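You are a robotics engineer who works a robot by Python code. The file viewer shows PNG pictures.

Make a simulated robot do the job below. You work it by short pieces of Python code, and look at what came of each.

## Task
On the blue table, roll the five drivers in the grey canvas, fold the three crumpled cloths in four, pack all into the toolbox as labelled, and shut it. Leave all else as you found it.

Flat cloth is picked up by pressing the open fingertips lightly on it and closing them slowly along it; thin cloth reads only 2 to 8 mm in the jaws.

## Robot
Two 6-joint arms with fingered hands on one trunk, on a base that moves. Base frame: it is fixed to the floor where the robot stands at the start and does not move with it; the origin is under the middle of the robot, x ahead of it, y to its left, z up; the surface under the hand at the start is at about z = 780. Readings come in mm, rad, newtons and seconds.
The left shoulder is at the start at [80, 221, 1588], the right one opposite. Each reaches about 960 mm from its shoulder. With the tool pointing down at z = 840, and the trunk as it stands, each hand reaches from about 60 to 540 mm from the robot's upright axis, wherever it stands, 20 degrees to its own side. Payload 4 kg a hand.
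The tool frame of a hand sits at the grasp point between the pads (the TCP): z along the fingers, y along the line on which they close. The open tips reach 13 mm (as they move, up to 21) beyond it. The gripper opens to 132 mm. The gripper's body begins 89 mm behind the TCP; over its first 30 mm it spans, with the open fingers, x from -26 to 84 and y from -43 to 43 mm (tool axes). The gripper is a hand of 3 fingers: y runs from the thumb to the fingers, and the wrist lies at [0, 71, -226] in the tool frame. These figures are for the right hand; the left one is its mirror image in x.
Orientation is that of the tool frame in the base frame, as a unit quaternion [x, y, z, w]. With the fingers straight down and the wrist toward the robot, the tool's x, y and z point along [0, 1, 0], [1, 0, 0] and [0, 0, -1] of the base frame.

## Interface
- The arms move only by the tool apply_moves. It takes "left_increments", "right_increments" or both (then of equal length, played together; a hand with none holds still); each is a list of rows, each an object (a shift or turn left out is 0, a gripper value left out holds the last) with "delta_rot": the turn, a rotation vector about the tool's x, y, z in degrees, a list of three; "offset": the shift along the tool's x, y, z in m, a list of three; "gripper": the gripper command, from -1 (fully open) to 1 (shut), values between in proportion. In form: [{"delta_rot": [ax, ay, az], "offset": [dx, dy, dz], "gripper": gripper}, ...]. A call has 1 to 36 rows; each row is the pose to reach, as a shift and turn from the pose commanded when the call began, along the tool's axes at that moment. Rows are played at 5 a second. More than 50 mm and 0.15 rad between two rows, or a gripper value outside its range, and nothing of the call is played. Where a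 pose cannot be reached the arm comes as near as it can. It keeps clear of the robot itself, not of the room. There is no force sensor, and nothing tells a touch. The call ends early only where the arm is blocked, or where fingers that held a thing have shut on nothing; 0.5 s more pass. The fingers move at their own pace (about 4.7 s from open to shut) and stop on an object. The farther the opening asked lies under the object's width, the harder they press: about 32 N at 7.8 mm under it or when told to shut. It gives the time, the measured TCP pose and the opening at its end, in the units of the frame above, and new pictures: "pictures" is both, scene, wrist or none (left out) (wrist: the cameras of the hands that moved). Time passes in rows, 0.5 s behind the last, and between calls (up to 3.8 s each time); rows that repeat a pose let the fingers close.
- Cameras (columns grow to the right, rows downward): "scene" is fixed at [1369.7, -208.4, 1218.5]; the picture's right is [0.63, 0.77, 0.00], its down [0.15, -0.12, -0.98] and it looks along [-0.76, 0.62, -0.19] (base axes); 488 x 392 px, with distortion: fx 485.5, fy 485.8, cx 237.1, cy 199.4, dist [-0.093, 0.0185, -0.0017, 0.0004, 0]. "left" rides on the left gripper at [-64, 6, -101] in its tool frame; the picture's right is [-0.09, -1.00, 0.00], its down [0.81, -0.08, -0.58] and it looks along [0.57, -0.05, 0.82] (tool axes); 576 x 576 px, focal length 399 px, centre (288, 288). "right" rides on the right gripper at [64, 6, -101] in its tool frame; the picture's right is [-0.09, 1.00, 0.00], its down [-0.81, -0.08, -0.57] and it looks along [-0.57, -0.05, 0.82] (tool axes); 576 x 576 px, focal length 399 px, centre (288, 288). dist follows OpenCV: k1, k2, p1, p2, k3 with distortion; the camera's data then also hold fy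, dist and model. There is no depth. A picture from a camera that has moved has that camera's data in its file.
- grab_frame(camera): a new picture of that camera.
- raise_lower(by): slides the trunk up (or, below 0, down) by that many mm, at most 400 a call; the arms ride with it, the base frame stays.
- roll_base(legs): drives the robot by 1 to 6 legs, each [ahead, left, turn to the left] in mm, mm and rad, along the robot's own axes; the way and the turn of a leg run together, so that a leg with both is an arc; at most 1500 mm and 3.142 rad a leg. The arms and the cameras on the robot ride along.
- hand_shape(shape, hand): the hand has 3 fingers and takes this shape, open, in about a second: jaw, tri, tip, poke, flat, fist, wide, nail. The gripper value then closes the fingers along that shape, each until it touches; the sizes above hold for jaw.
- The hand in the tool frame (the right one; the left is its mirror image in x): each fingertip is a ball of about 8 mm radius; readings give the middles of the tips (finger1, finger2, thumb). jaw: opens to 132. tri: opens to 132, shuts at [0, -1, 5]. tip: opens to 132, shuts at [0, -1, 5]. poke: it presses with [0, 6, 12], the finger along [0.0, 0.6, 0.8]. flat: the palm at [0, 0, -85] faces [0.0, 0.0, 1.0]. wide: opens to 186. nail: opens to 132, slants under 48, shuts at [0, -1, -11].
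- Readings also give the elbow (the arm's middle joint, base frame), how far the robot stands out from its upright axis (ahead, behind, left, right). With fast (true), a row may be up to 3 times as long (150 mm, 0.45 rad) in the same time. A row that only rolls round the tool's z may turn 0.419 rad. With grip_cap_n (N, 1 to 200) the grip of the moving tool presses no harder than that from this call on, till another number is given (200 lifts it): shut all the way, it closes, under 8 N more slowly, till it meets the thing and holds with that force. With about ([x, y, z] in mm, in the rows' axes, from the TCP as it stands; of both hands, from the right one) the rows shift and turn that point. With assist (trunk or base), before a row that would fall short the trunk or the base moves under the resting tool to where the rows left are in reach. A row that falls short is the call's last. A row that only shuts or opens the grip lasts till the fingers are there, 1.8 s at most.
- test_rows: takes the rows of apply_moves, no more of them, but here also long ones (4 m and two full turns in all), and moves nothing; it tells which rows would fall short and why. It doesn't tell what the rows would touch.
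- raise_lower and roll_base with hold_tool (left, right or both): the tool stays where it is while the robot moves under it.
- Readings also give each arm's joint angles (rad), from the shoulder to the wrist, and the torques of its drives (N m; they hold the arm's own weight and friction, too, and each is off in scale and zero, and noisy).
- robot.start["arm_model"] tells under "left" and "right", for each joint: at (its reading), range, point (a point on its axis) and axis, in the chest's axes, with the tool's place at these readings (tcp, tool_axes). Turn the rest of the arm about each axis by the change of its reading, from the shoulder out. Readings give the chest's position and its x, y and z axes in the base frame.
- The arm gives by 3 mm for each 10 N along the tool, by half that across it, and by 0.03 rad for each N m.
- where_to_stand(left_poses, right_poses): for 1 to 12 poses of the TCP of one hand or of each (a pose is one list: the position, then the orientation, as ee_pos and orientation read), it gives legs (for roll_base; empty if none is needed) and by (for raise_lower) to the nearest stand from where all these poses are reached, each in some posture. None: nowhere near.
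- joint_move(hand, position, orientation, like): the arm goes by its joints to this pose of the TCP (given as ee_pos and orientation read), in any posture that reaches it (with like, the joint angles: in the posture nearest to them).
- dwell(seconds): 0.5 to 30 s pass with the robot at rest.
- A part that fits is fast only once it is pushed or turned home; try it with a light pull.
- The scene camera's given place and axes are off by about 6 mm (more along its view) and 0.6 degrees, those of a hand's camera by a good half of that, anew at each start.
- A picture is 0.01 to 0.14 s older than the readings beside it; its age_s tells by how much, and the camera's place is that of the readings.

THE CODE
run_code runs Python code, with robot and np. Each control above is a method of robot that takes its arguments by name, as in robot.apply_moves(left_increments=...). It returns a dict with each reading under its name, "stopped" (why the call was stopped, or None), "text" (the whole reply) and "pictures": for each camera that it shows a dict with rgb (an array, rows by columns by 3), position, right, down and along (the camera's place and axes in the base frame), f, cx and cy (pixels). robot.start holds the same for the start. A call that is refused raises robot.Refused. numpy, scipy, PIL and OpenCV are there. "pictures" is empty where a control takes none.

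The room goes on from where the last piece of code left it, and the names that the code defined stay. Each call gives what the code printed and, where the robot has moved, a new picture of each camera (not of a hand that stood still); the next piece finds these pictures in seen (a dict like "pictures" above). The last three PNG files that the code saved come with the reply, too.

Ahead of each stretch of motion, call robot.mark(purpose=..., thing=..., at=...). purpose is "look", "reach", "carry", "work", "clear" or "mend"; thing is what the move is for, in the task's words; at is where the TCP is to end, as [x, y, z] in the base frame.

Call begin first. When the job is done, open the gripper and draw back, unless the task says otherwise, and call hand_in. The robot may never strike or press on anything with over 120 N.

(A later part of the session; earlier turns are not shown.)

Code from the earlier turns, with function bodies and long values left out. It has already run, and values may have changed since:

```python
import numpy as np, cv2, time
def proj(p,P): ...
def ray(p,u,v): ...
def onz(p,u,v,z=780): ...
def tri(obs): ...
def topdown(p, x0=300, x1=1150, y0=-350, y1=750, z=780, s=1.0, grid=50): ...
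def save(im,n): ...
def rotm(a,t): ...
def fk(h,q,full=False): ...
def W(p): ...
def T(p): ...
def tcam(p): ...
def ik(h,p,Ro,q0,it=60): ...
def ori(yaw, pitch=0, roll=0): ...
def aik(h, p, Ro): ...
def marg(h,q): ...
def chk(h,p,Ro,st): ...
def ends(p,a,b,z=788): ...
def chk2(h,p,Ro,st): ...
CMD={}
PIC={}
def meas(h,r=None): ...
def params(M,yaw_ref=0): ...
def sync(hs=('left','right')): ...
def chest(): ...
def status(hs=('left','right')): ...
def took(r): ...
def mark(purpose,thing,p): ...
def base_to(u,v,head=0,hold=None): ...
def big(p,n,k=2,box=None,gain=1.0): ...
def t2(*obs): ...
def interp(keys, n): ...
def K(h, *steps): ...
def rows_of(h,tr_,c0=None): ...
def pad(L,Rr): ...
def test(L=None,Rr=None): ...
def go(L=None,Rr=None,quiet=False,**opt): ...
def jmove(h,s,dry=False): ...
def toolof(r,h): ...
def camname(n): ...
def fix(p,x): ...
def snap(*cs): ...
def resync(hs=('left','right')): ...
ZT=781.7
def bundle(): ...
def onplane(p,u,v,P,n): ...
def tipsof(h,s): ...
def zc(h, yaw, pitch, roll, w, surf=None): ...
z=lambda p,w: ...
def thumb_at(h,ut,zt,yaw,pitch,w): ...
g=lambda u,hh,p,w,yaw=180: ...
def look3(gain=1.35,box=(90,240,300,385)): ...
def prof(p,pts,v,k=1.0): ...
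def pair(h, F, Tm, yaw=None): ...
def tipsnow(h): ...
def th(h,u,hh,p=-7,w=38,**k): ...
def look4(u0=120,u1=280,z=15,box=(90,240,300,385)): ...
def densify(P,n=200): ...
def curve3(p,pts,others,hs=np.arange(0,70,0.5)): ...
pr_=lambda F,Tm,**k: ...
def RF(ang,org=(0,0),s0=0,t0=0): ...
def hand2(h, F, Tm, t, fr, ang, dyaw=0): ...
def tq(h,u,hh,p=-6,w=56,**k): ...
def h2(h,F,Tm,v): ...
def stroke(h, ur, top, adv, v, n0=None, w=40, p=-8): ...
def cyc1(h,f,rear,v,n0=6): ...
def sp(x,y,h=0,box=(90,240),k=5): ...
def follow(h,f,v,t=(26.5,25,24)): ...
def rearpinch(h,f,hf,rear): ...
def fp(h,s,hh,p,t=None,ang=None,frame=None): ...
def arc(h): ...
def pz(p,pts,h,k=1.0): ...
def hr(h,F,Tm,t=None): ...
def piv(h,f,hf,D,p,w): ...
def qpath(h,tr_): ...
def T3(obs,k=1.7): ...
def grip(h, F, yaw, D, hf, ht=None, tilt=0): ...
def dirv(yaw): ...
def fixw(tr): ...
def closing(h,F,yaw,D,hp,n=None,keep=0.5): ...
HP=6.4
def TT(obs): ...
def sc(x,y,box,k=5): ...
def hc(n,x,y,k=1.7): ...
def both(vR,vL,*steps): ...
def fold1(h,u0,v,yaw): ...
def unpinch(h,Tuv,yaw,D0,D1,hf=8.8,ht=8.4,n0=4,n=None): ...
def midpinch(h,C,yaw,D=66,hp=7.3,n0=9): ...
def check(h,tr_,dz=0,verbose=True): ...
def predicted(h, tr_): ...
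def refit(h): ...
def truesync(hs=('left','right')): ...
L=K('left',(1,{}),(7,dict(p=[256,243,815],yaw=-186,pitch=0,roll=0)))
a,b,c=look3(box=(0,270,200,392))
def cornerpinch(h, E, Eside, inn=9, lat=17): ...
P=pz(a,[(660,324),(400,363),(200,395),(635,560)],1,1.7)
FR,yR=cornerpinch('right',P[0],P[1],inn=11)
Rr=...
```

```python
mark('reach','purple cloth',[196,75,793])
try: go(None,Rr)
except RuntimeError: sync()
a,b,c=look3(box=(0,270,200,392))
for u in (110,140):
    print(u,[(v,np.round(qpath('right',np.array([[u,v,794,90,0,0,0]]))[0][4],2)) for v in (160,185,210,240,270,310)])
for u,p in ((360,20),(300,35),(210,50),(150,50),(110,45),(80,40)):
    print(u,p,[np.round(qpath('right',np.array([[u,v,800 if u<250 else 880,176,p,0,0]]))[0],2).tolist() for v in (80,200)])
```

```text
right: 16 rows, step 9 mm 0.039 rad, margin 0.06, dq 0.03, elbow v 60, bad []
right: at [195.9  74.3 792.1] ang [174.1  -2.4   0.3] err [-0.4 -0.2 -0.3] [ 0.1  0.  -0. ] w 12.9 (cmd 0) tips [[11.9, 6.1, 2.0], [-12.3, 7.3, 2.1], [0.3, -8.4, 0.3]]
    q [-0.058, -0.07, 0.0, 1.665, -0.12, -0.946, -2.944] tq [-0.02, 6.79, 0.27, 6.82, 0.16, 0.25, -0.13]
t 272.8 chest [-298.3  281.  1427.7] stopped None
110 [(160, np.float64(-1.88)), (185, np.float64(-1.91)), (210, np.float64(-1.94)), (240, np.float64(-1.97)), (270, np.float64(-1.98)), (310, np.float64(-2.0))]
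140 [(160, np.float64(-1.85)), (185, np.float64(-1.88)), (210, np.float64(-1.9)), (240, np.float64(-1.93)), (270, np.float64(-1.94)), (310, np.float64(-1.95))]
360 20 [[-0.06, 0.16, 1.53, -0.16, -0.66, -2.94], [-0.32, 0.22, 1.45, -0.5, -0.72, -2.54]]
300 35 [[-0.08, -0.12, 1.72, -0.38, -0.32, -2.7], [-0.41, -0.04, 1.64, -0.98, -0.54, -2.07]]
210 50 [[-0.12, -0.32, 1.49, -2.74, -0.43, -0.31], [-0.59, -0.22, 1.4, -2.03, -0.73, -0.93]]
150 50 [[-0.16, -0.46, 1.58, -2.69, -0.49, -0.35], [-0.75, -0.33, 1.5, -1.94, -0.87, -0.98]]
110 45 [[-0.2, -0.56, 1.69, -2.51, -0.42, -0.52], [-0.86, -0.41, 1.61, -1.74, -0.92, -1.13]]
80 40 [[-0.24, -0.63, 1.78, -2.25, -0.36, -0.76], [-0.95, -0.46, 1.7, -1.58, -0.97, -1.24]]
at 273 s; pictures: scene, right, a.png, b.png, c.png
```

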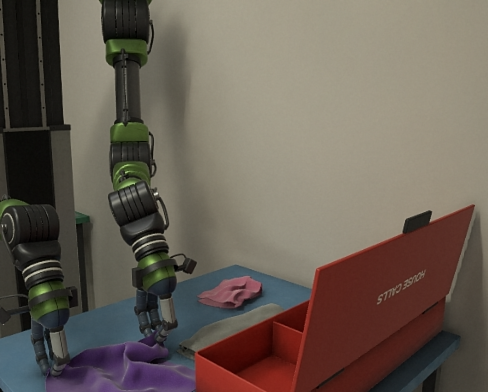

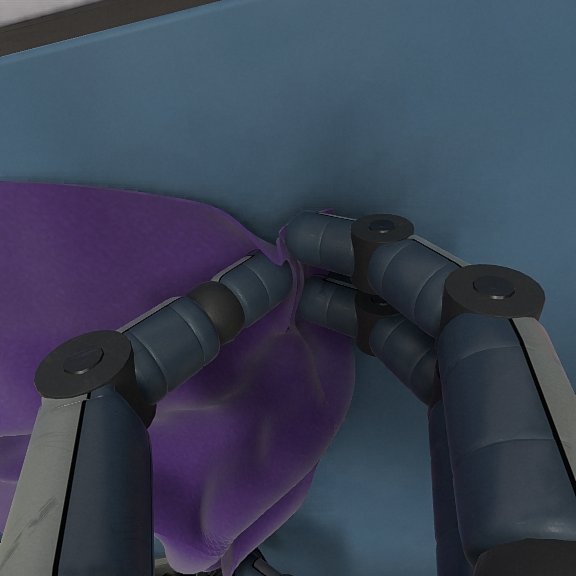

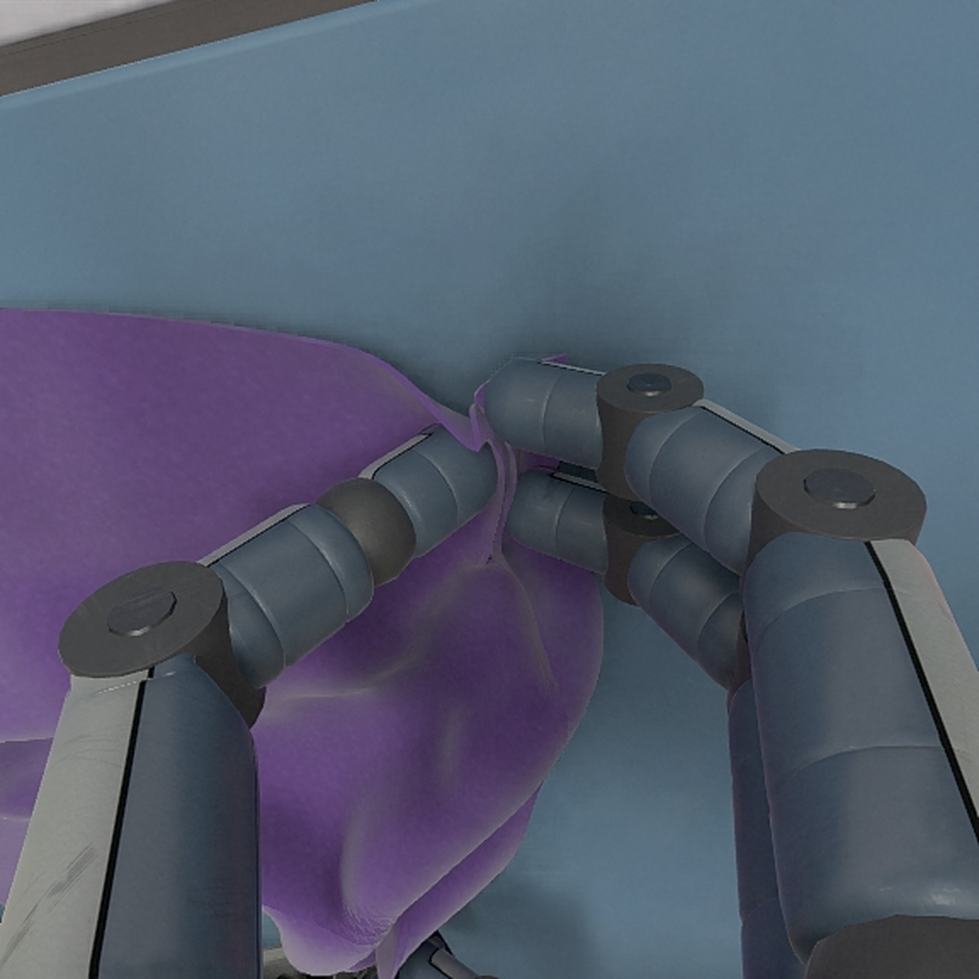

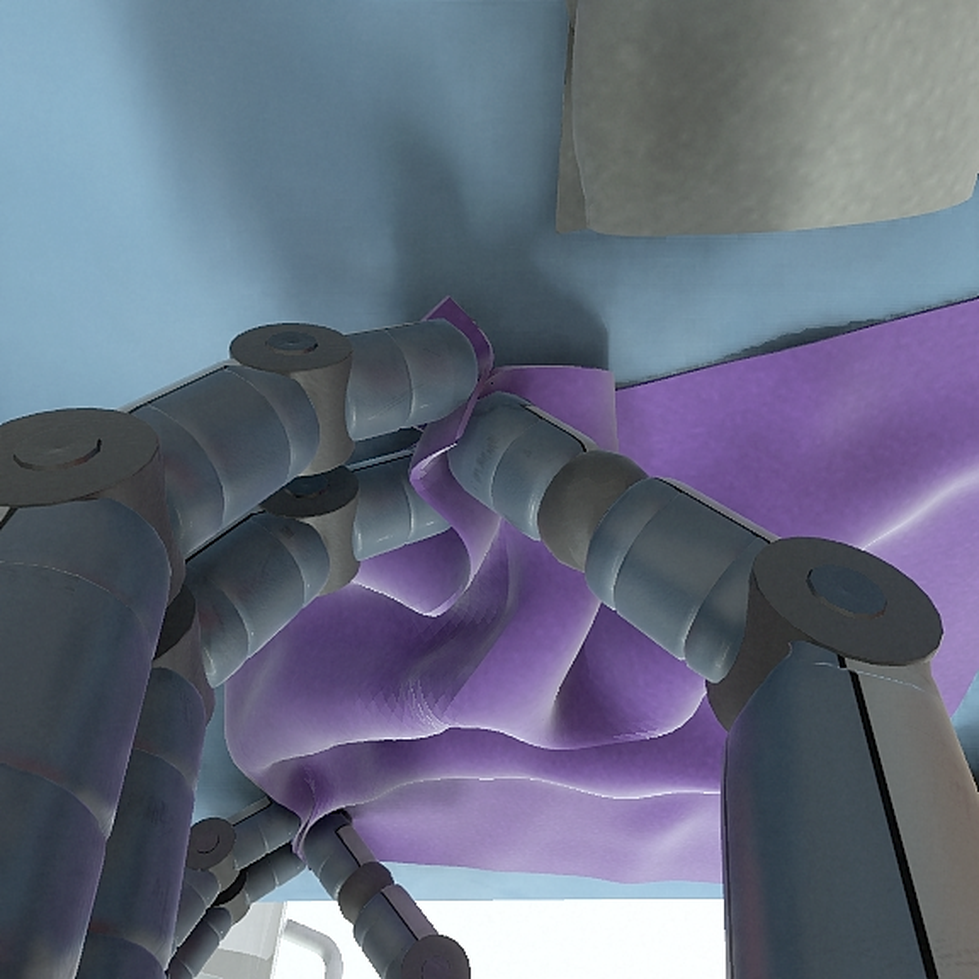

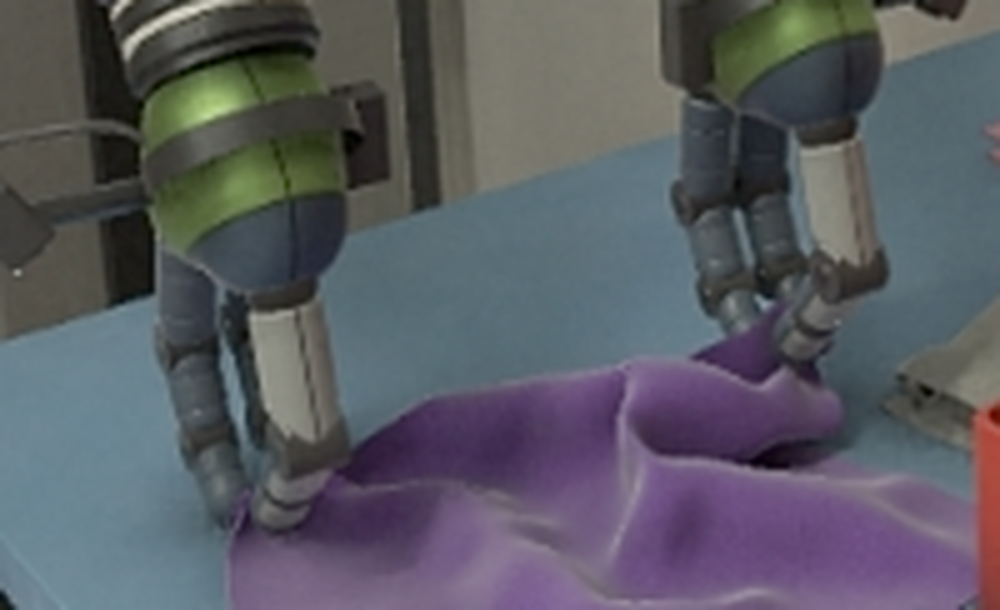

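```python
Rr=K('right',(4,dict(p=[175,85,890],pitch=-3,yaw=175,roll=0)),(6,dict(p=[85,125,1000],pitch=-4,yaw=180)))
L=K('left',(4,dict(p=[205,272,900],pitch=-3,yaw=-184)),(6,dict(p=[85,322,1000],pitch=-4,yaw=-180)))
assert check('left',L) and check('right',Rr)
mark('work','purple cloth',[85,223,1000])
try: go(L,Rr)
except RuntimeError: sync()
bx=(10,190)
a,b,c=look3(box=(10,190,210,392))
```

```text
left: 10 rows, step 34 mm 0.019 rad, margin 0.28, dq 0.12, elbow v 492, bad []
right: 10 rows, step 30 mm 0.019 rad, margin 0.04, dq 0.09, elbow v 60, bad []
left: 10 rows, step 34 mm 0.019 rad, margin 0.28, dq 0.12, elbow v 492, bad []
right: 10 rows, step 30 mm 0.019 rad, margin 0.04, dq 0.09, elbow v 60, bad []
left: at [ 85.3 321.6 999.5] ang [-180.1   -4.1   -0. ] err [ 0.3 -0.4 -0.5] [-0.1 -0.1 -0. ] w 8.7 (cmd 0) tips [[-11.9, 8.1, 3.3], [12.6, 7.5, 2.6], [-0.7, -5.0, -1.0]]
    q [-0.625, -0.061, 0.0, 2.29, -0.354, -1.688, -2.656] tq [-1.97, 11.46, 0.14, 8.19, -0.16, 0.23, 0.0]
right: at [  85.1  125.3 1000.2] ang [179.8  -4.1   0.2] err [0.1 0.3 0.2] [-0.2 -0.1  0.2] w 12.4 (cmd 0) tips [[12.7, 6.4, 3.4], [-11.9, 8.8, 3.9], [0.3, -8.4, 0.3]]
    q [-0.251, -0.195, 0.0, 2.423, -0.147, -1.613, -2.937] tq [-0.4, 4.06, -1.11, 5.7, -0.04, 0.2, -0.15]
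t 275.4 chest [-299.3  281.4 1427.7] stopped None
at 277 s; pictures: scene, right, left, a.png, b.png, c.png
```

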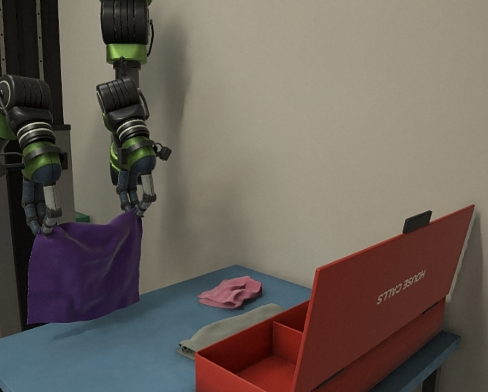

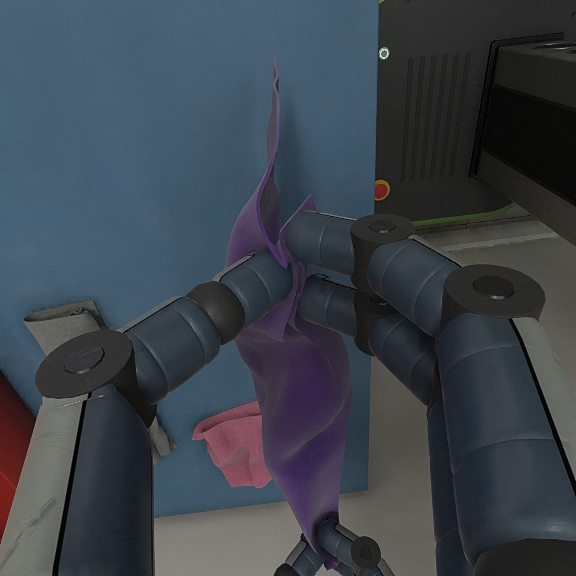

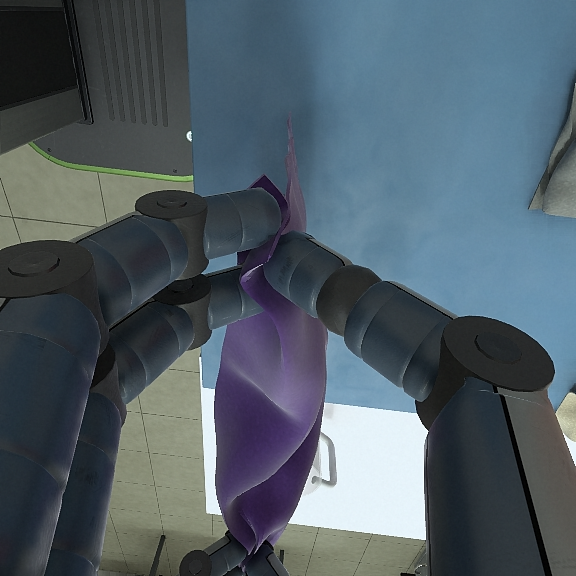

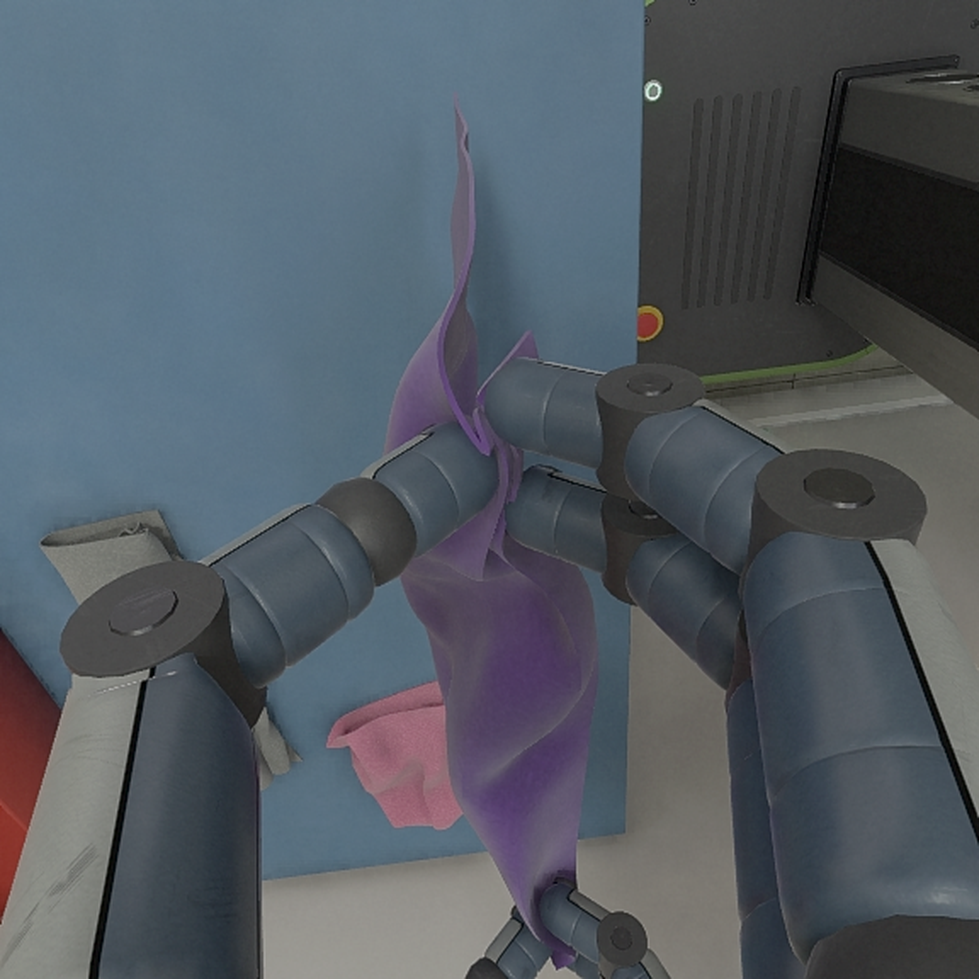

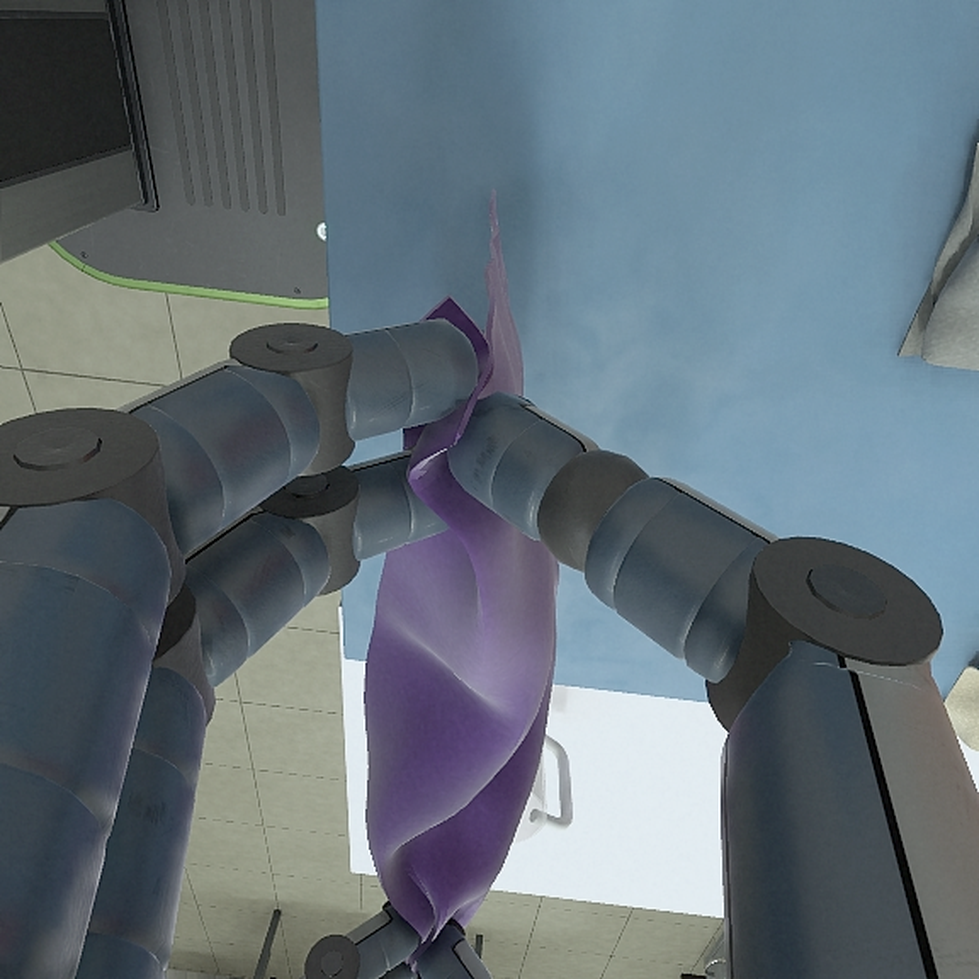

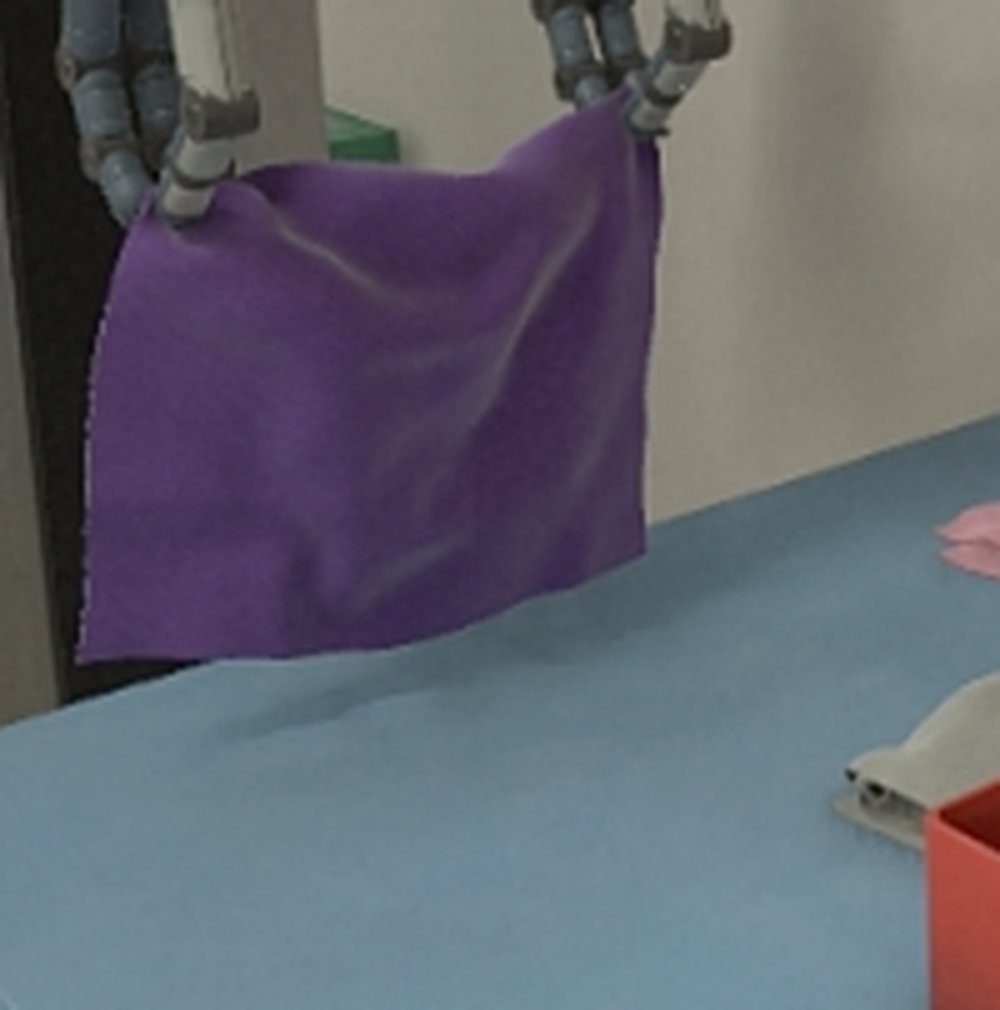

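```python
print('bottom right',TT([hc('right',455,90),sc(78,662,bx)]))
print('bottom left',TT([hc('left',493,186),sc(646,553,bx)]))
print('mid bottom',np.round(onplane(PIC['scene'],bx[0]+400/5,bx[1]+648/5,[90,0,0],[1,0,0]),1) if False else '')
```

```text
bottom right ([80.9, 77.8, 53.2], [0.4, 0.2])
bottom left ([74.8, 325.9, 22.7], [0.8, 0.3])
mid bottom 
at 277 s; pictures: none, as the robot has not moved
```

```python
Rr=K('right',(3,dict(p=[72,118,974],pitch=-2,yaw=178)))
L=K('left',(3,dict(p=[72,328,992],pitch=-2)))
assert check('left',L) and check('right',Rr)
try: go(L,Rr)
except RuntimeError: sync()
a,b,c=look3(box=(10,190,210,392))
```

```text
left: 3 rows, step 7 mm 0.015 rad, margin 0.25, dq 0.03, elbow v 507, bad []
right: 3 rows, step 13 mm 0.021 rad, margin 0.07, dq 0.06, elbow v 49, bad []
left: 3 rows, step 7 mm 0.015 rad, margin 0.25, dq 0.03, elbow v 507, bad []
right: 3 rows, step 13 mm 0.021 rad, margin 0.07, dq 0.06, elbow v 49, bad []
left: at [ 72.2 328.2 991.9] ang [-180.    -2.1    0.1] err [ 0.2  0.2 -0.1] [ 0.  -0.1  0.1] w 8.7 (cmd 0) tips [[-11.9, 8.1, 3.3], [12.6, 7.5, 2.6], [-0.7, -5.0, -1.0]]
    q [-0.649, -0.129, 0.0, 2.325, -0.382, -1.637, -2.628] tq [-2.54, 9.44, 0.03, 9.02, -0.31, 0.33, -0.05]
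right: at [ 71.8 118.3 974.3] ang [178.2  -2.    0.1] err [-0.2  0.3  0.3] [ 0.2 -0.   0.1] w 12.4 (cmd 0) tips [[12.7, 6.4, 3.4], [-11.9, 8.8, 3.9], [0.3, -8.4, 0.3]]
    q [-0.255, -0.304, 0.0, 2.417, -0.176, -1.47, -2.896] tq [0.12, 1.6, 0.08, 6.77, -0.14, 0.36, 0.1]
t 278.7 chest [-299.6  281.5 1427.7] stopped None
at 281 s; pictures: scene, right, left, a.png, b.png, c.png
```

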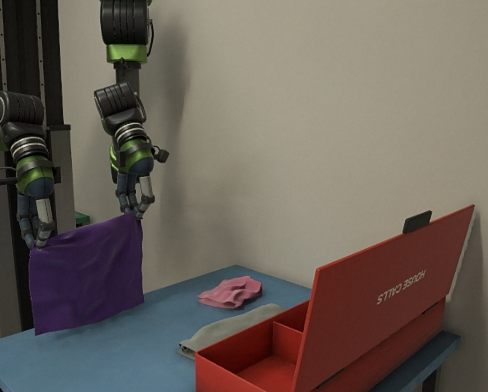

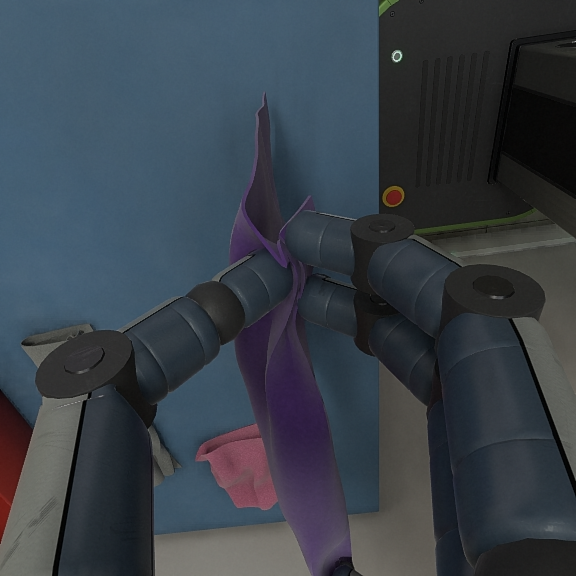

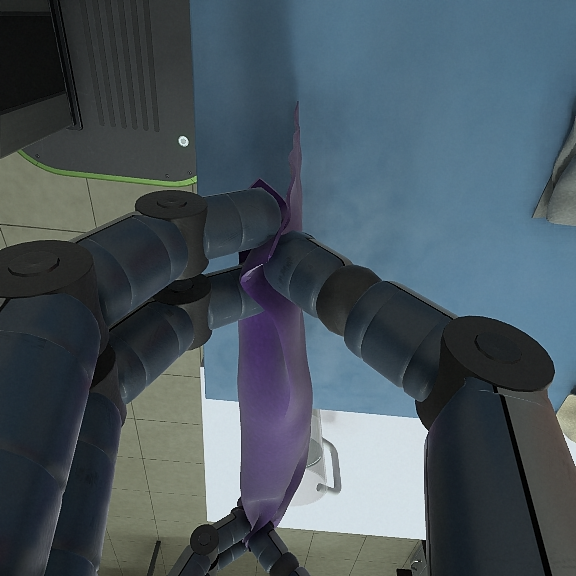

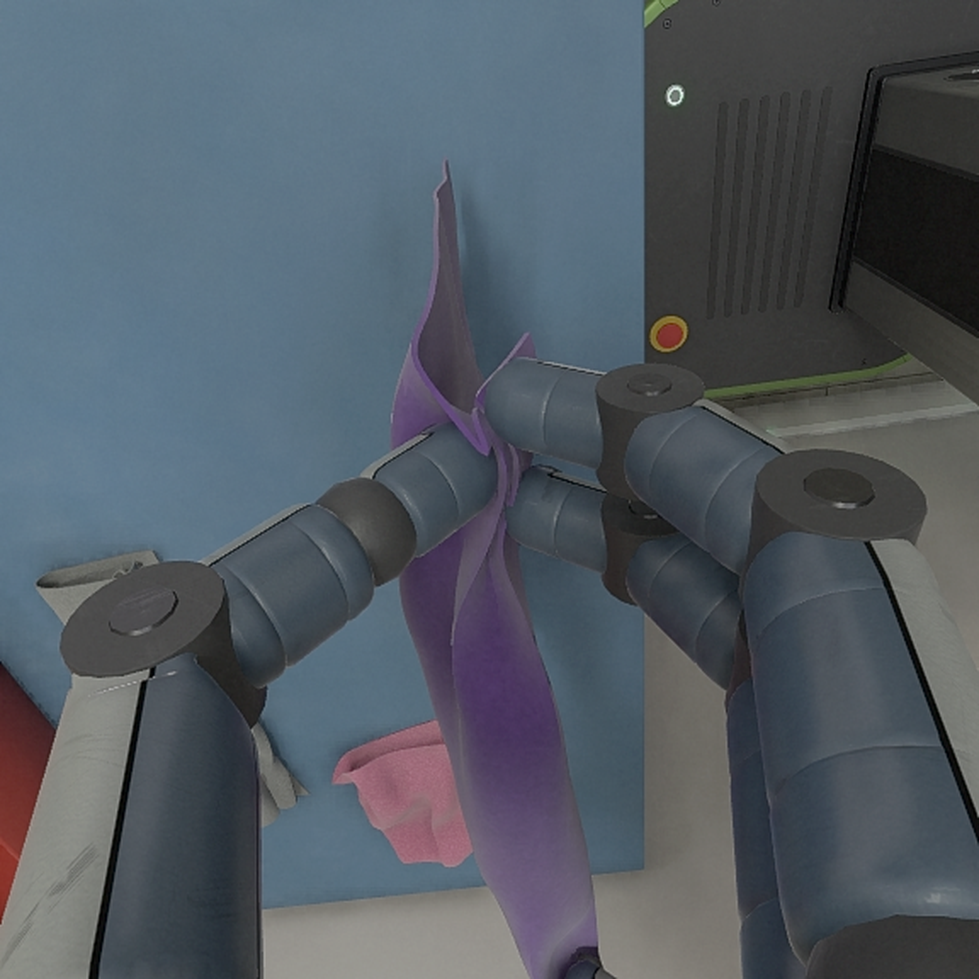

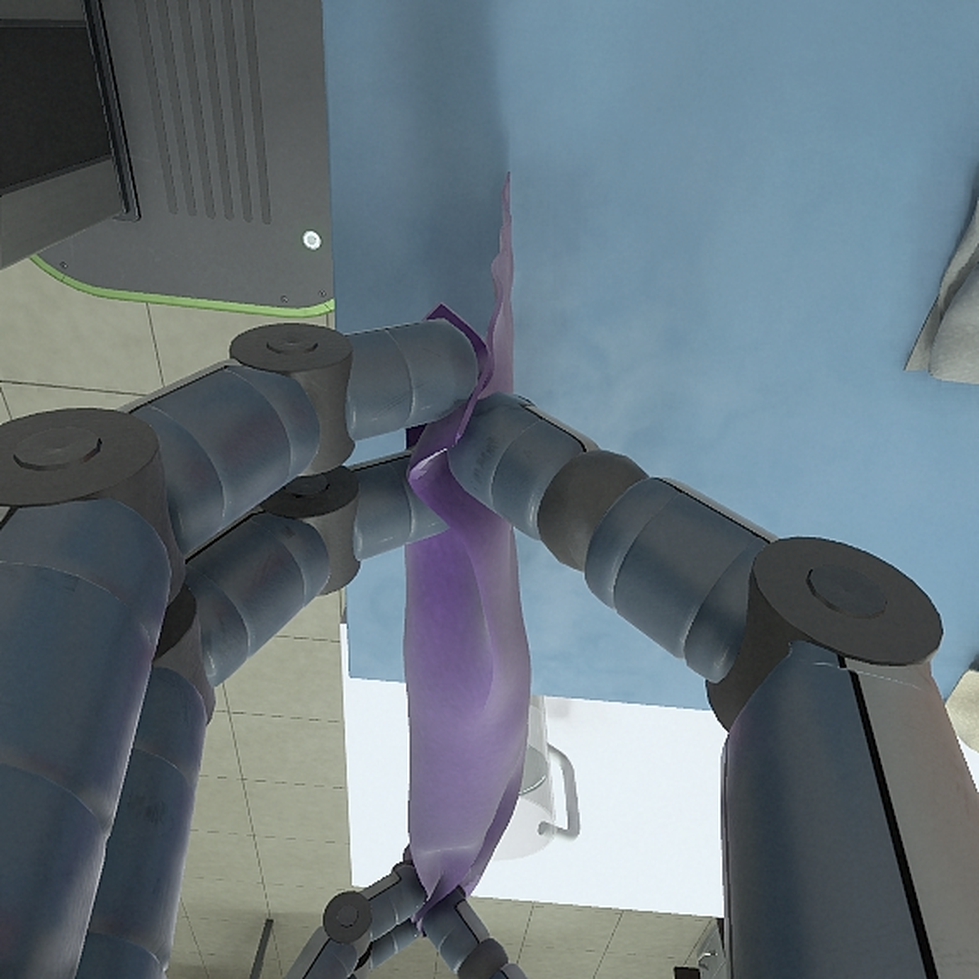

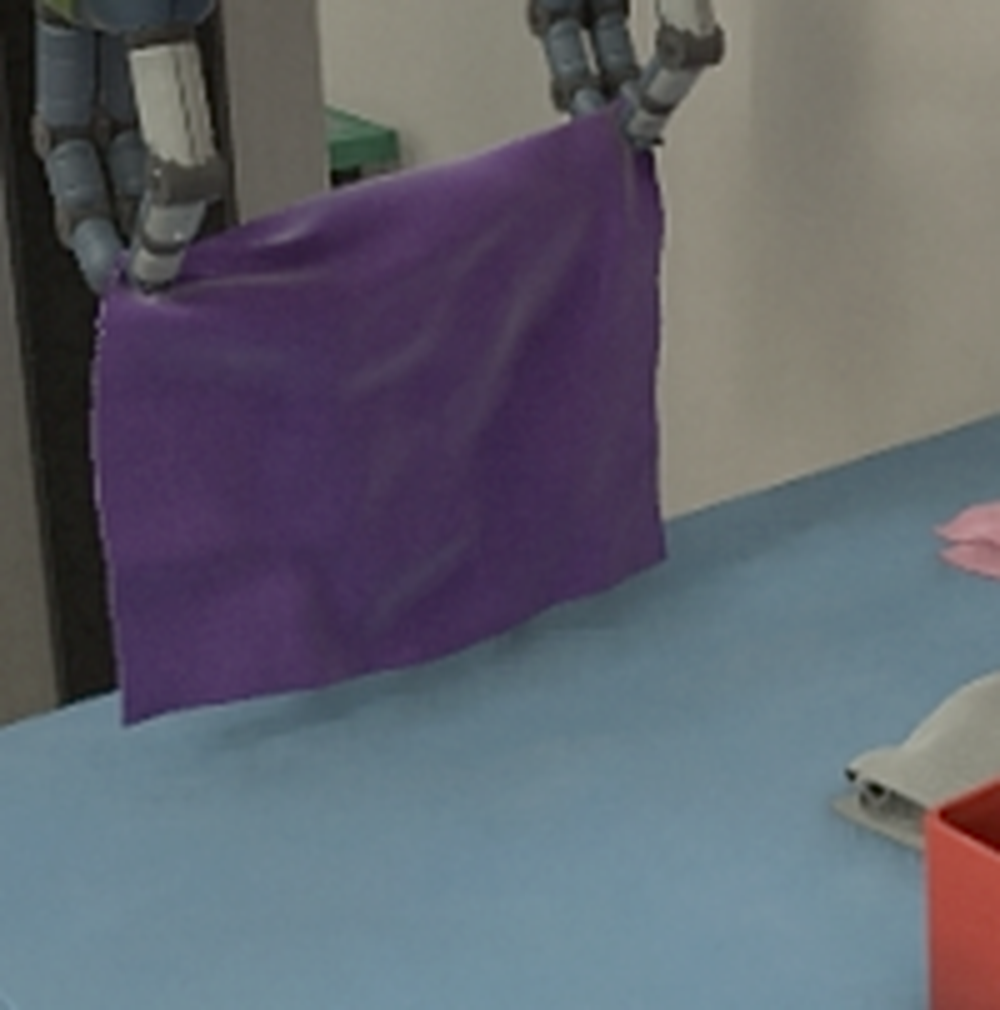

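```python
br=TT([hc('right',447,159),sc(124,725,bx)]);bl=TT([hc('left',510,171),sc(666,559,bx)]);print(br,bl)
hR=974.3-ZT-3-br[0][2];hL=992-ZT-3-bl[0][2];print('hanging',hR,hL)
def lay1(h,v,yaw,Lh,u0):
    d=Lh-180
    return K(h,*[(n,dict(p=[u,v,ZT+3+hh],pitch=p,yaw=yaw,roll=0)) for n,u,hh,p in((3,u0+40,160+d,3),(6,u0+148+d*0.4,60+d*0.6,5))])
Rr=lay1('right',118,179,hR,52);L=lay1('left',328,-180,hL,52)
print(Rr[-1],L[-1],check('left',L),check('right',Rr))
```

```text
([79.0, 92.2, 22.8], [0.5, 0.1]) ([74.0, 337.8, 16.2], [2.6, 0.8])
hanging 166.7999999999999 191.09999999999997
left: 9 rows, step 32 mm 0.036 rad, margin 0.27, dq 0.10, elbow v 519, bad []
right: 9 rows, step 29 mm 0.037 rad, margin 0.10, dq 0.10, elbow v 58, bad []
[194.7 118.  836.8 179.    5.    0.    0. ] [ 204.4  328.   851.4 -180.     5.     0.     0. ] True True
at 281 s; pictures: none, as the robot has not moved
```

```python
mark('work','purple cloth',[200,223,844])
try: go(L,Rr)
except RuntimeError: sync()
bx=(10,230)
a,b,c=look3(box=(10,230,210,392))
```

```text
left: 9 rows, step 32 mm 0.036 rad, margin 0.27, dq 0.10, elbow v 519, bad []
right: 9 rows, step 29 mm 0.037 rad, margin 0.10, dq 0.10, elbow v 58, bad []
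left: at [204.7 327.9 850.7] ang [-180.     4.8    0.1] err [ 0.3 -0.1 -0.7] [-0.  -0.2  0.1] w 8.7 (cmd 0) tips [[-12.0, 6.8, 2.0], [12.6, 7.5, 2.6], [-0.7, -5.0, -1.0]]
    q [-0.482, -0.01, 0.0, 1.745, -0.389, -1.045, -2.587] tq [-2.26, 13.93, 0.6, 9.72, -0.44, 0.55, 0.11]
right: at [195.2 118.1 836.5] ang [179.1   4.5   0. ] err [ 0.5  0.1 -0.3] [ 0.1 -0.5  0. ] w 12.2 (cmd 0) tips [[12.2, 6.7, 1.8], [-11.9, 8.8, 3.9], [0.3, -8.4, 0.3]]
    q [-0.178, -0.136, 0.0, 1.833, -0.169, -0.932, -2.901] tq [0.69, 4.59, -0.72, 6.81, 0.06, 0.45, 0.0]
t 282.8 chest [-298.5  281.5 1427.7] stopped None
at 283 s; pictures: scene, right, left, a.png, b.png, c.png
```

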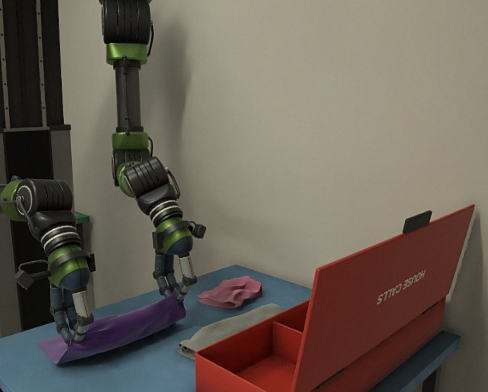

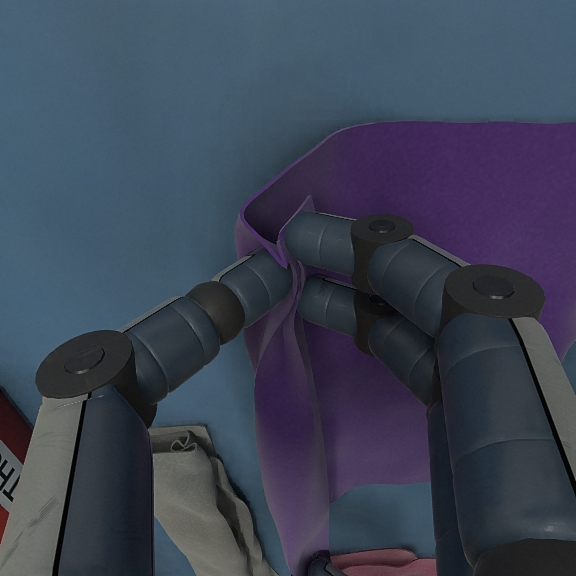

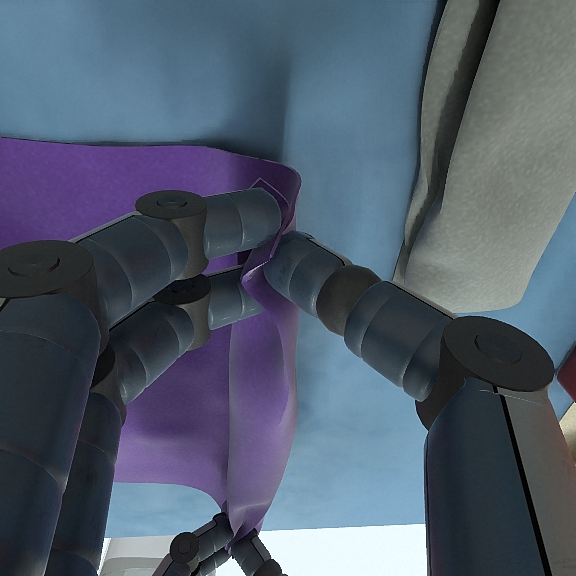

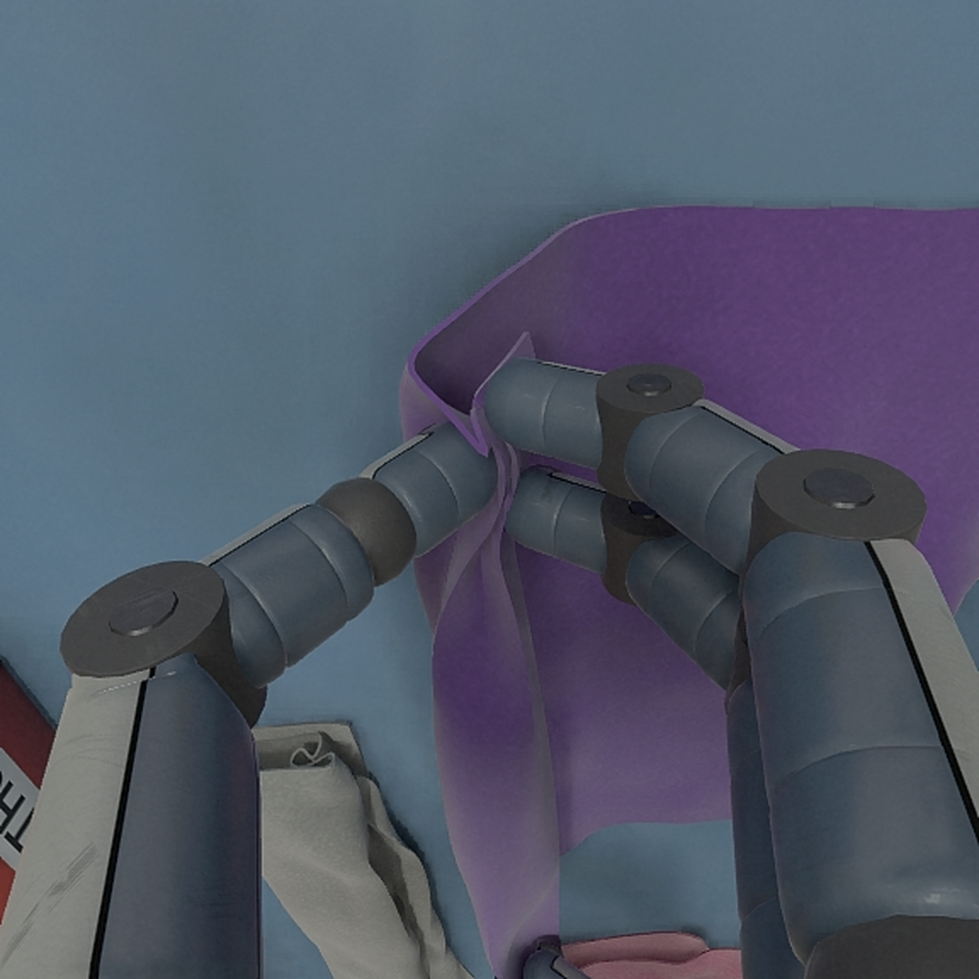

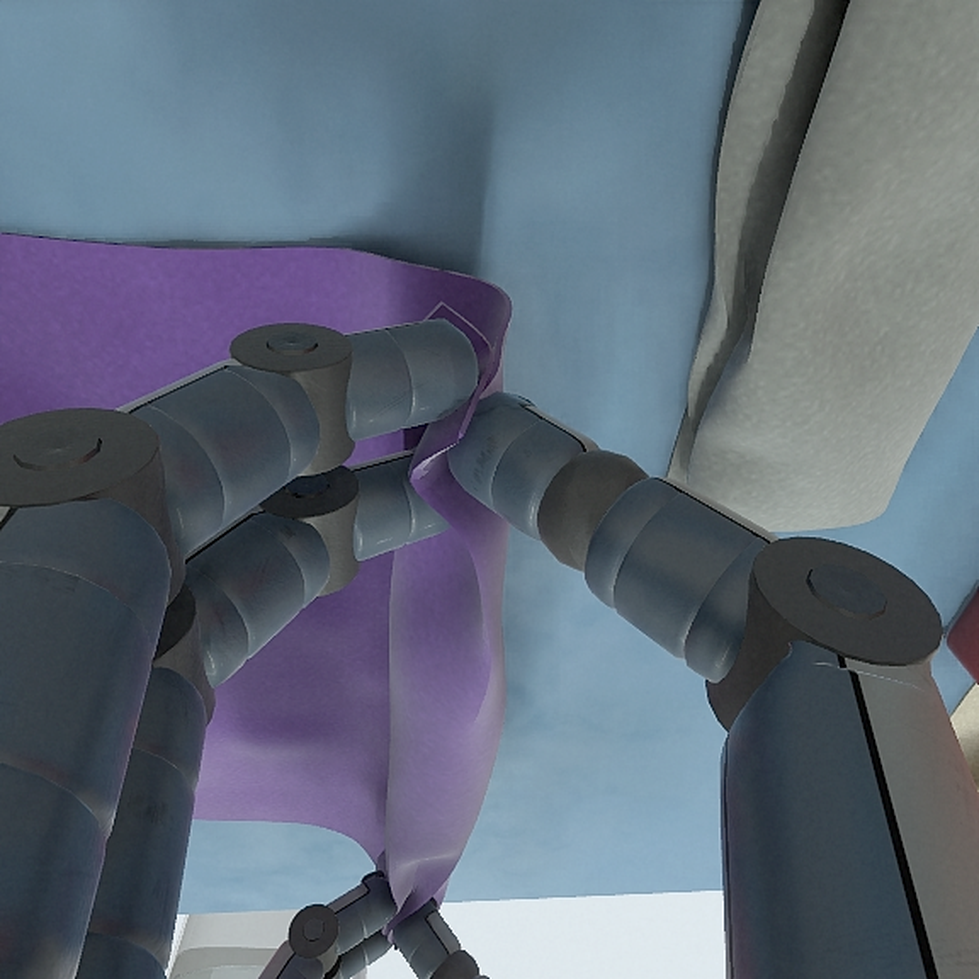

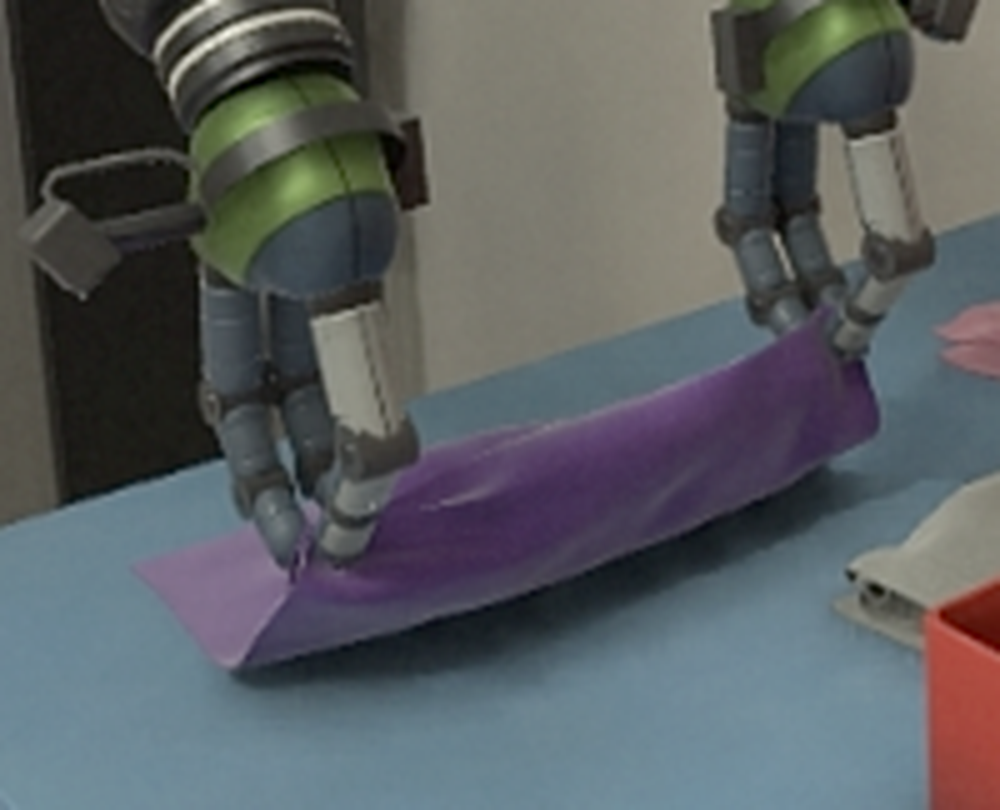

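```python
print(sp(132,568,1,bx),sp(520,424,1,bx),pz(a,[(975,210),(700,207),(975,590),(720,822)],1,1.7),pz(b,[(2,234),(300,247),(200,819)],1,1.7))
def fold1(h,u0,v,yaw,Lh,S_=248):
    e=S_-Lh; d=Lh-180
    P=lambda u,hh,p:dict(p=[u,v,ZT+3+hh],pitch=p,yaw=yaw,roll=0)
    return K(h,(2,P(u0+118,60+d,1)),(2,P(u0+e+22,44+0.6*d,-2)),(2,P(u0+e+2,25,-3)),(2,P(u0+e+3,9.6,-3)))
def release1(h,e,yaw,side=3):
    c=CMD[h];Tuv=c[:2]-dirv(yaw)*8;D=e+7;sg=1 if h=='left' else -1
    g=lambda D,dv:grip(h,Tuv+[0,dv*sg]+dirv(yaw)*D,yaw,D,8.7,8.3)
    return K(h,(3,g(30,0)),(int(round((D-30)/4.6)),g(D,side)),(1,{}))
```

```text
[71.0, 97.0, 1.0] [58.0, 272.0, 1.0] [[96.0, 95.0], [152.0, 89.0], [66.0, 205.0], [128.0, 335.0]] [[102.0, 338.0], [167.0, 339.0], [110.0, 97.0]]
at 283 s; pictures: none, as the robot has not moved
```

```python
Rr=fold1('right',70,113,180,167);L=fold1('left',55,321,-180,191)
assert check('left',L) and check('right',Rr)
mark('work','purple cloth',[135,217,794])
try: go(L,Rr)
except RuntimeError: sync()
bx=(10,270)
a,b,c=look3(box=(10,270,210,392))
```

```text
left: 8 rows, step 23 mm 0.038 rad, margin 0.41, dq 0.05, elbow v 508, bad []
right: 8 rows, step 13 mm 0.039 rad, margin 0.04, dq 0.03, elbow v 59, bad []
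left: 8 rows, step 23 mm 0.038 rad, margin 0.41, dq 0.05, elbow v 508, bad []
right: 8 rows, step 13 mm 0.039 rad, margin 0.04, dq 0.03, elbow v 59, bad []
left: at [115.  321.  794.5] ang [-180.    -2.9   -0. ] err [0.  0.  0.2] [ 0.   0.1 -0. ] w 8.7 (cmd 0) tips [[-11.4, 8.8, 2.6], [12.6, 7.5, 2.6], [-0.7, -5.0, -1.0]]
    q [-0.583, -0.134, 0.0, 1.737, -0.389, -1.072, -2.464] tq [-1.86, 10.02, 0.07, 8.92, -0.26, 0.13, -0.05]
right: at [153.2 113.2 794. ] ang [180.   -2.9  -0. ] err [-0.8  0.2 -0.3] [ 0.   0.1 -0. ] w 12.2 (cmd 0) tips [[11.8, 6.4, 2.3], [-11.9, 8.8, 3.9], [0.3, -8.4, 0.3]]
    q [-0.166, -0.166, 0.0, 1.765, -0.122, -0.963, -2.939] tq [1.07, 4.32, -0.55, 6.29, 0.04, 0.29, -0.04]
t 285.0 chest [-299.5  281.7 1427.8] stopped None
at 285 s; pictures: scene, right, left, a.png, b.png, c.png
```

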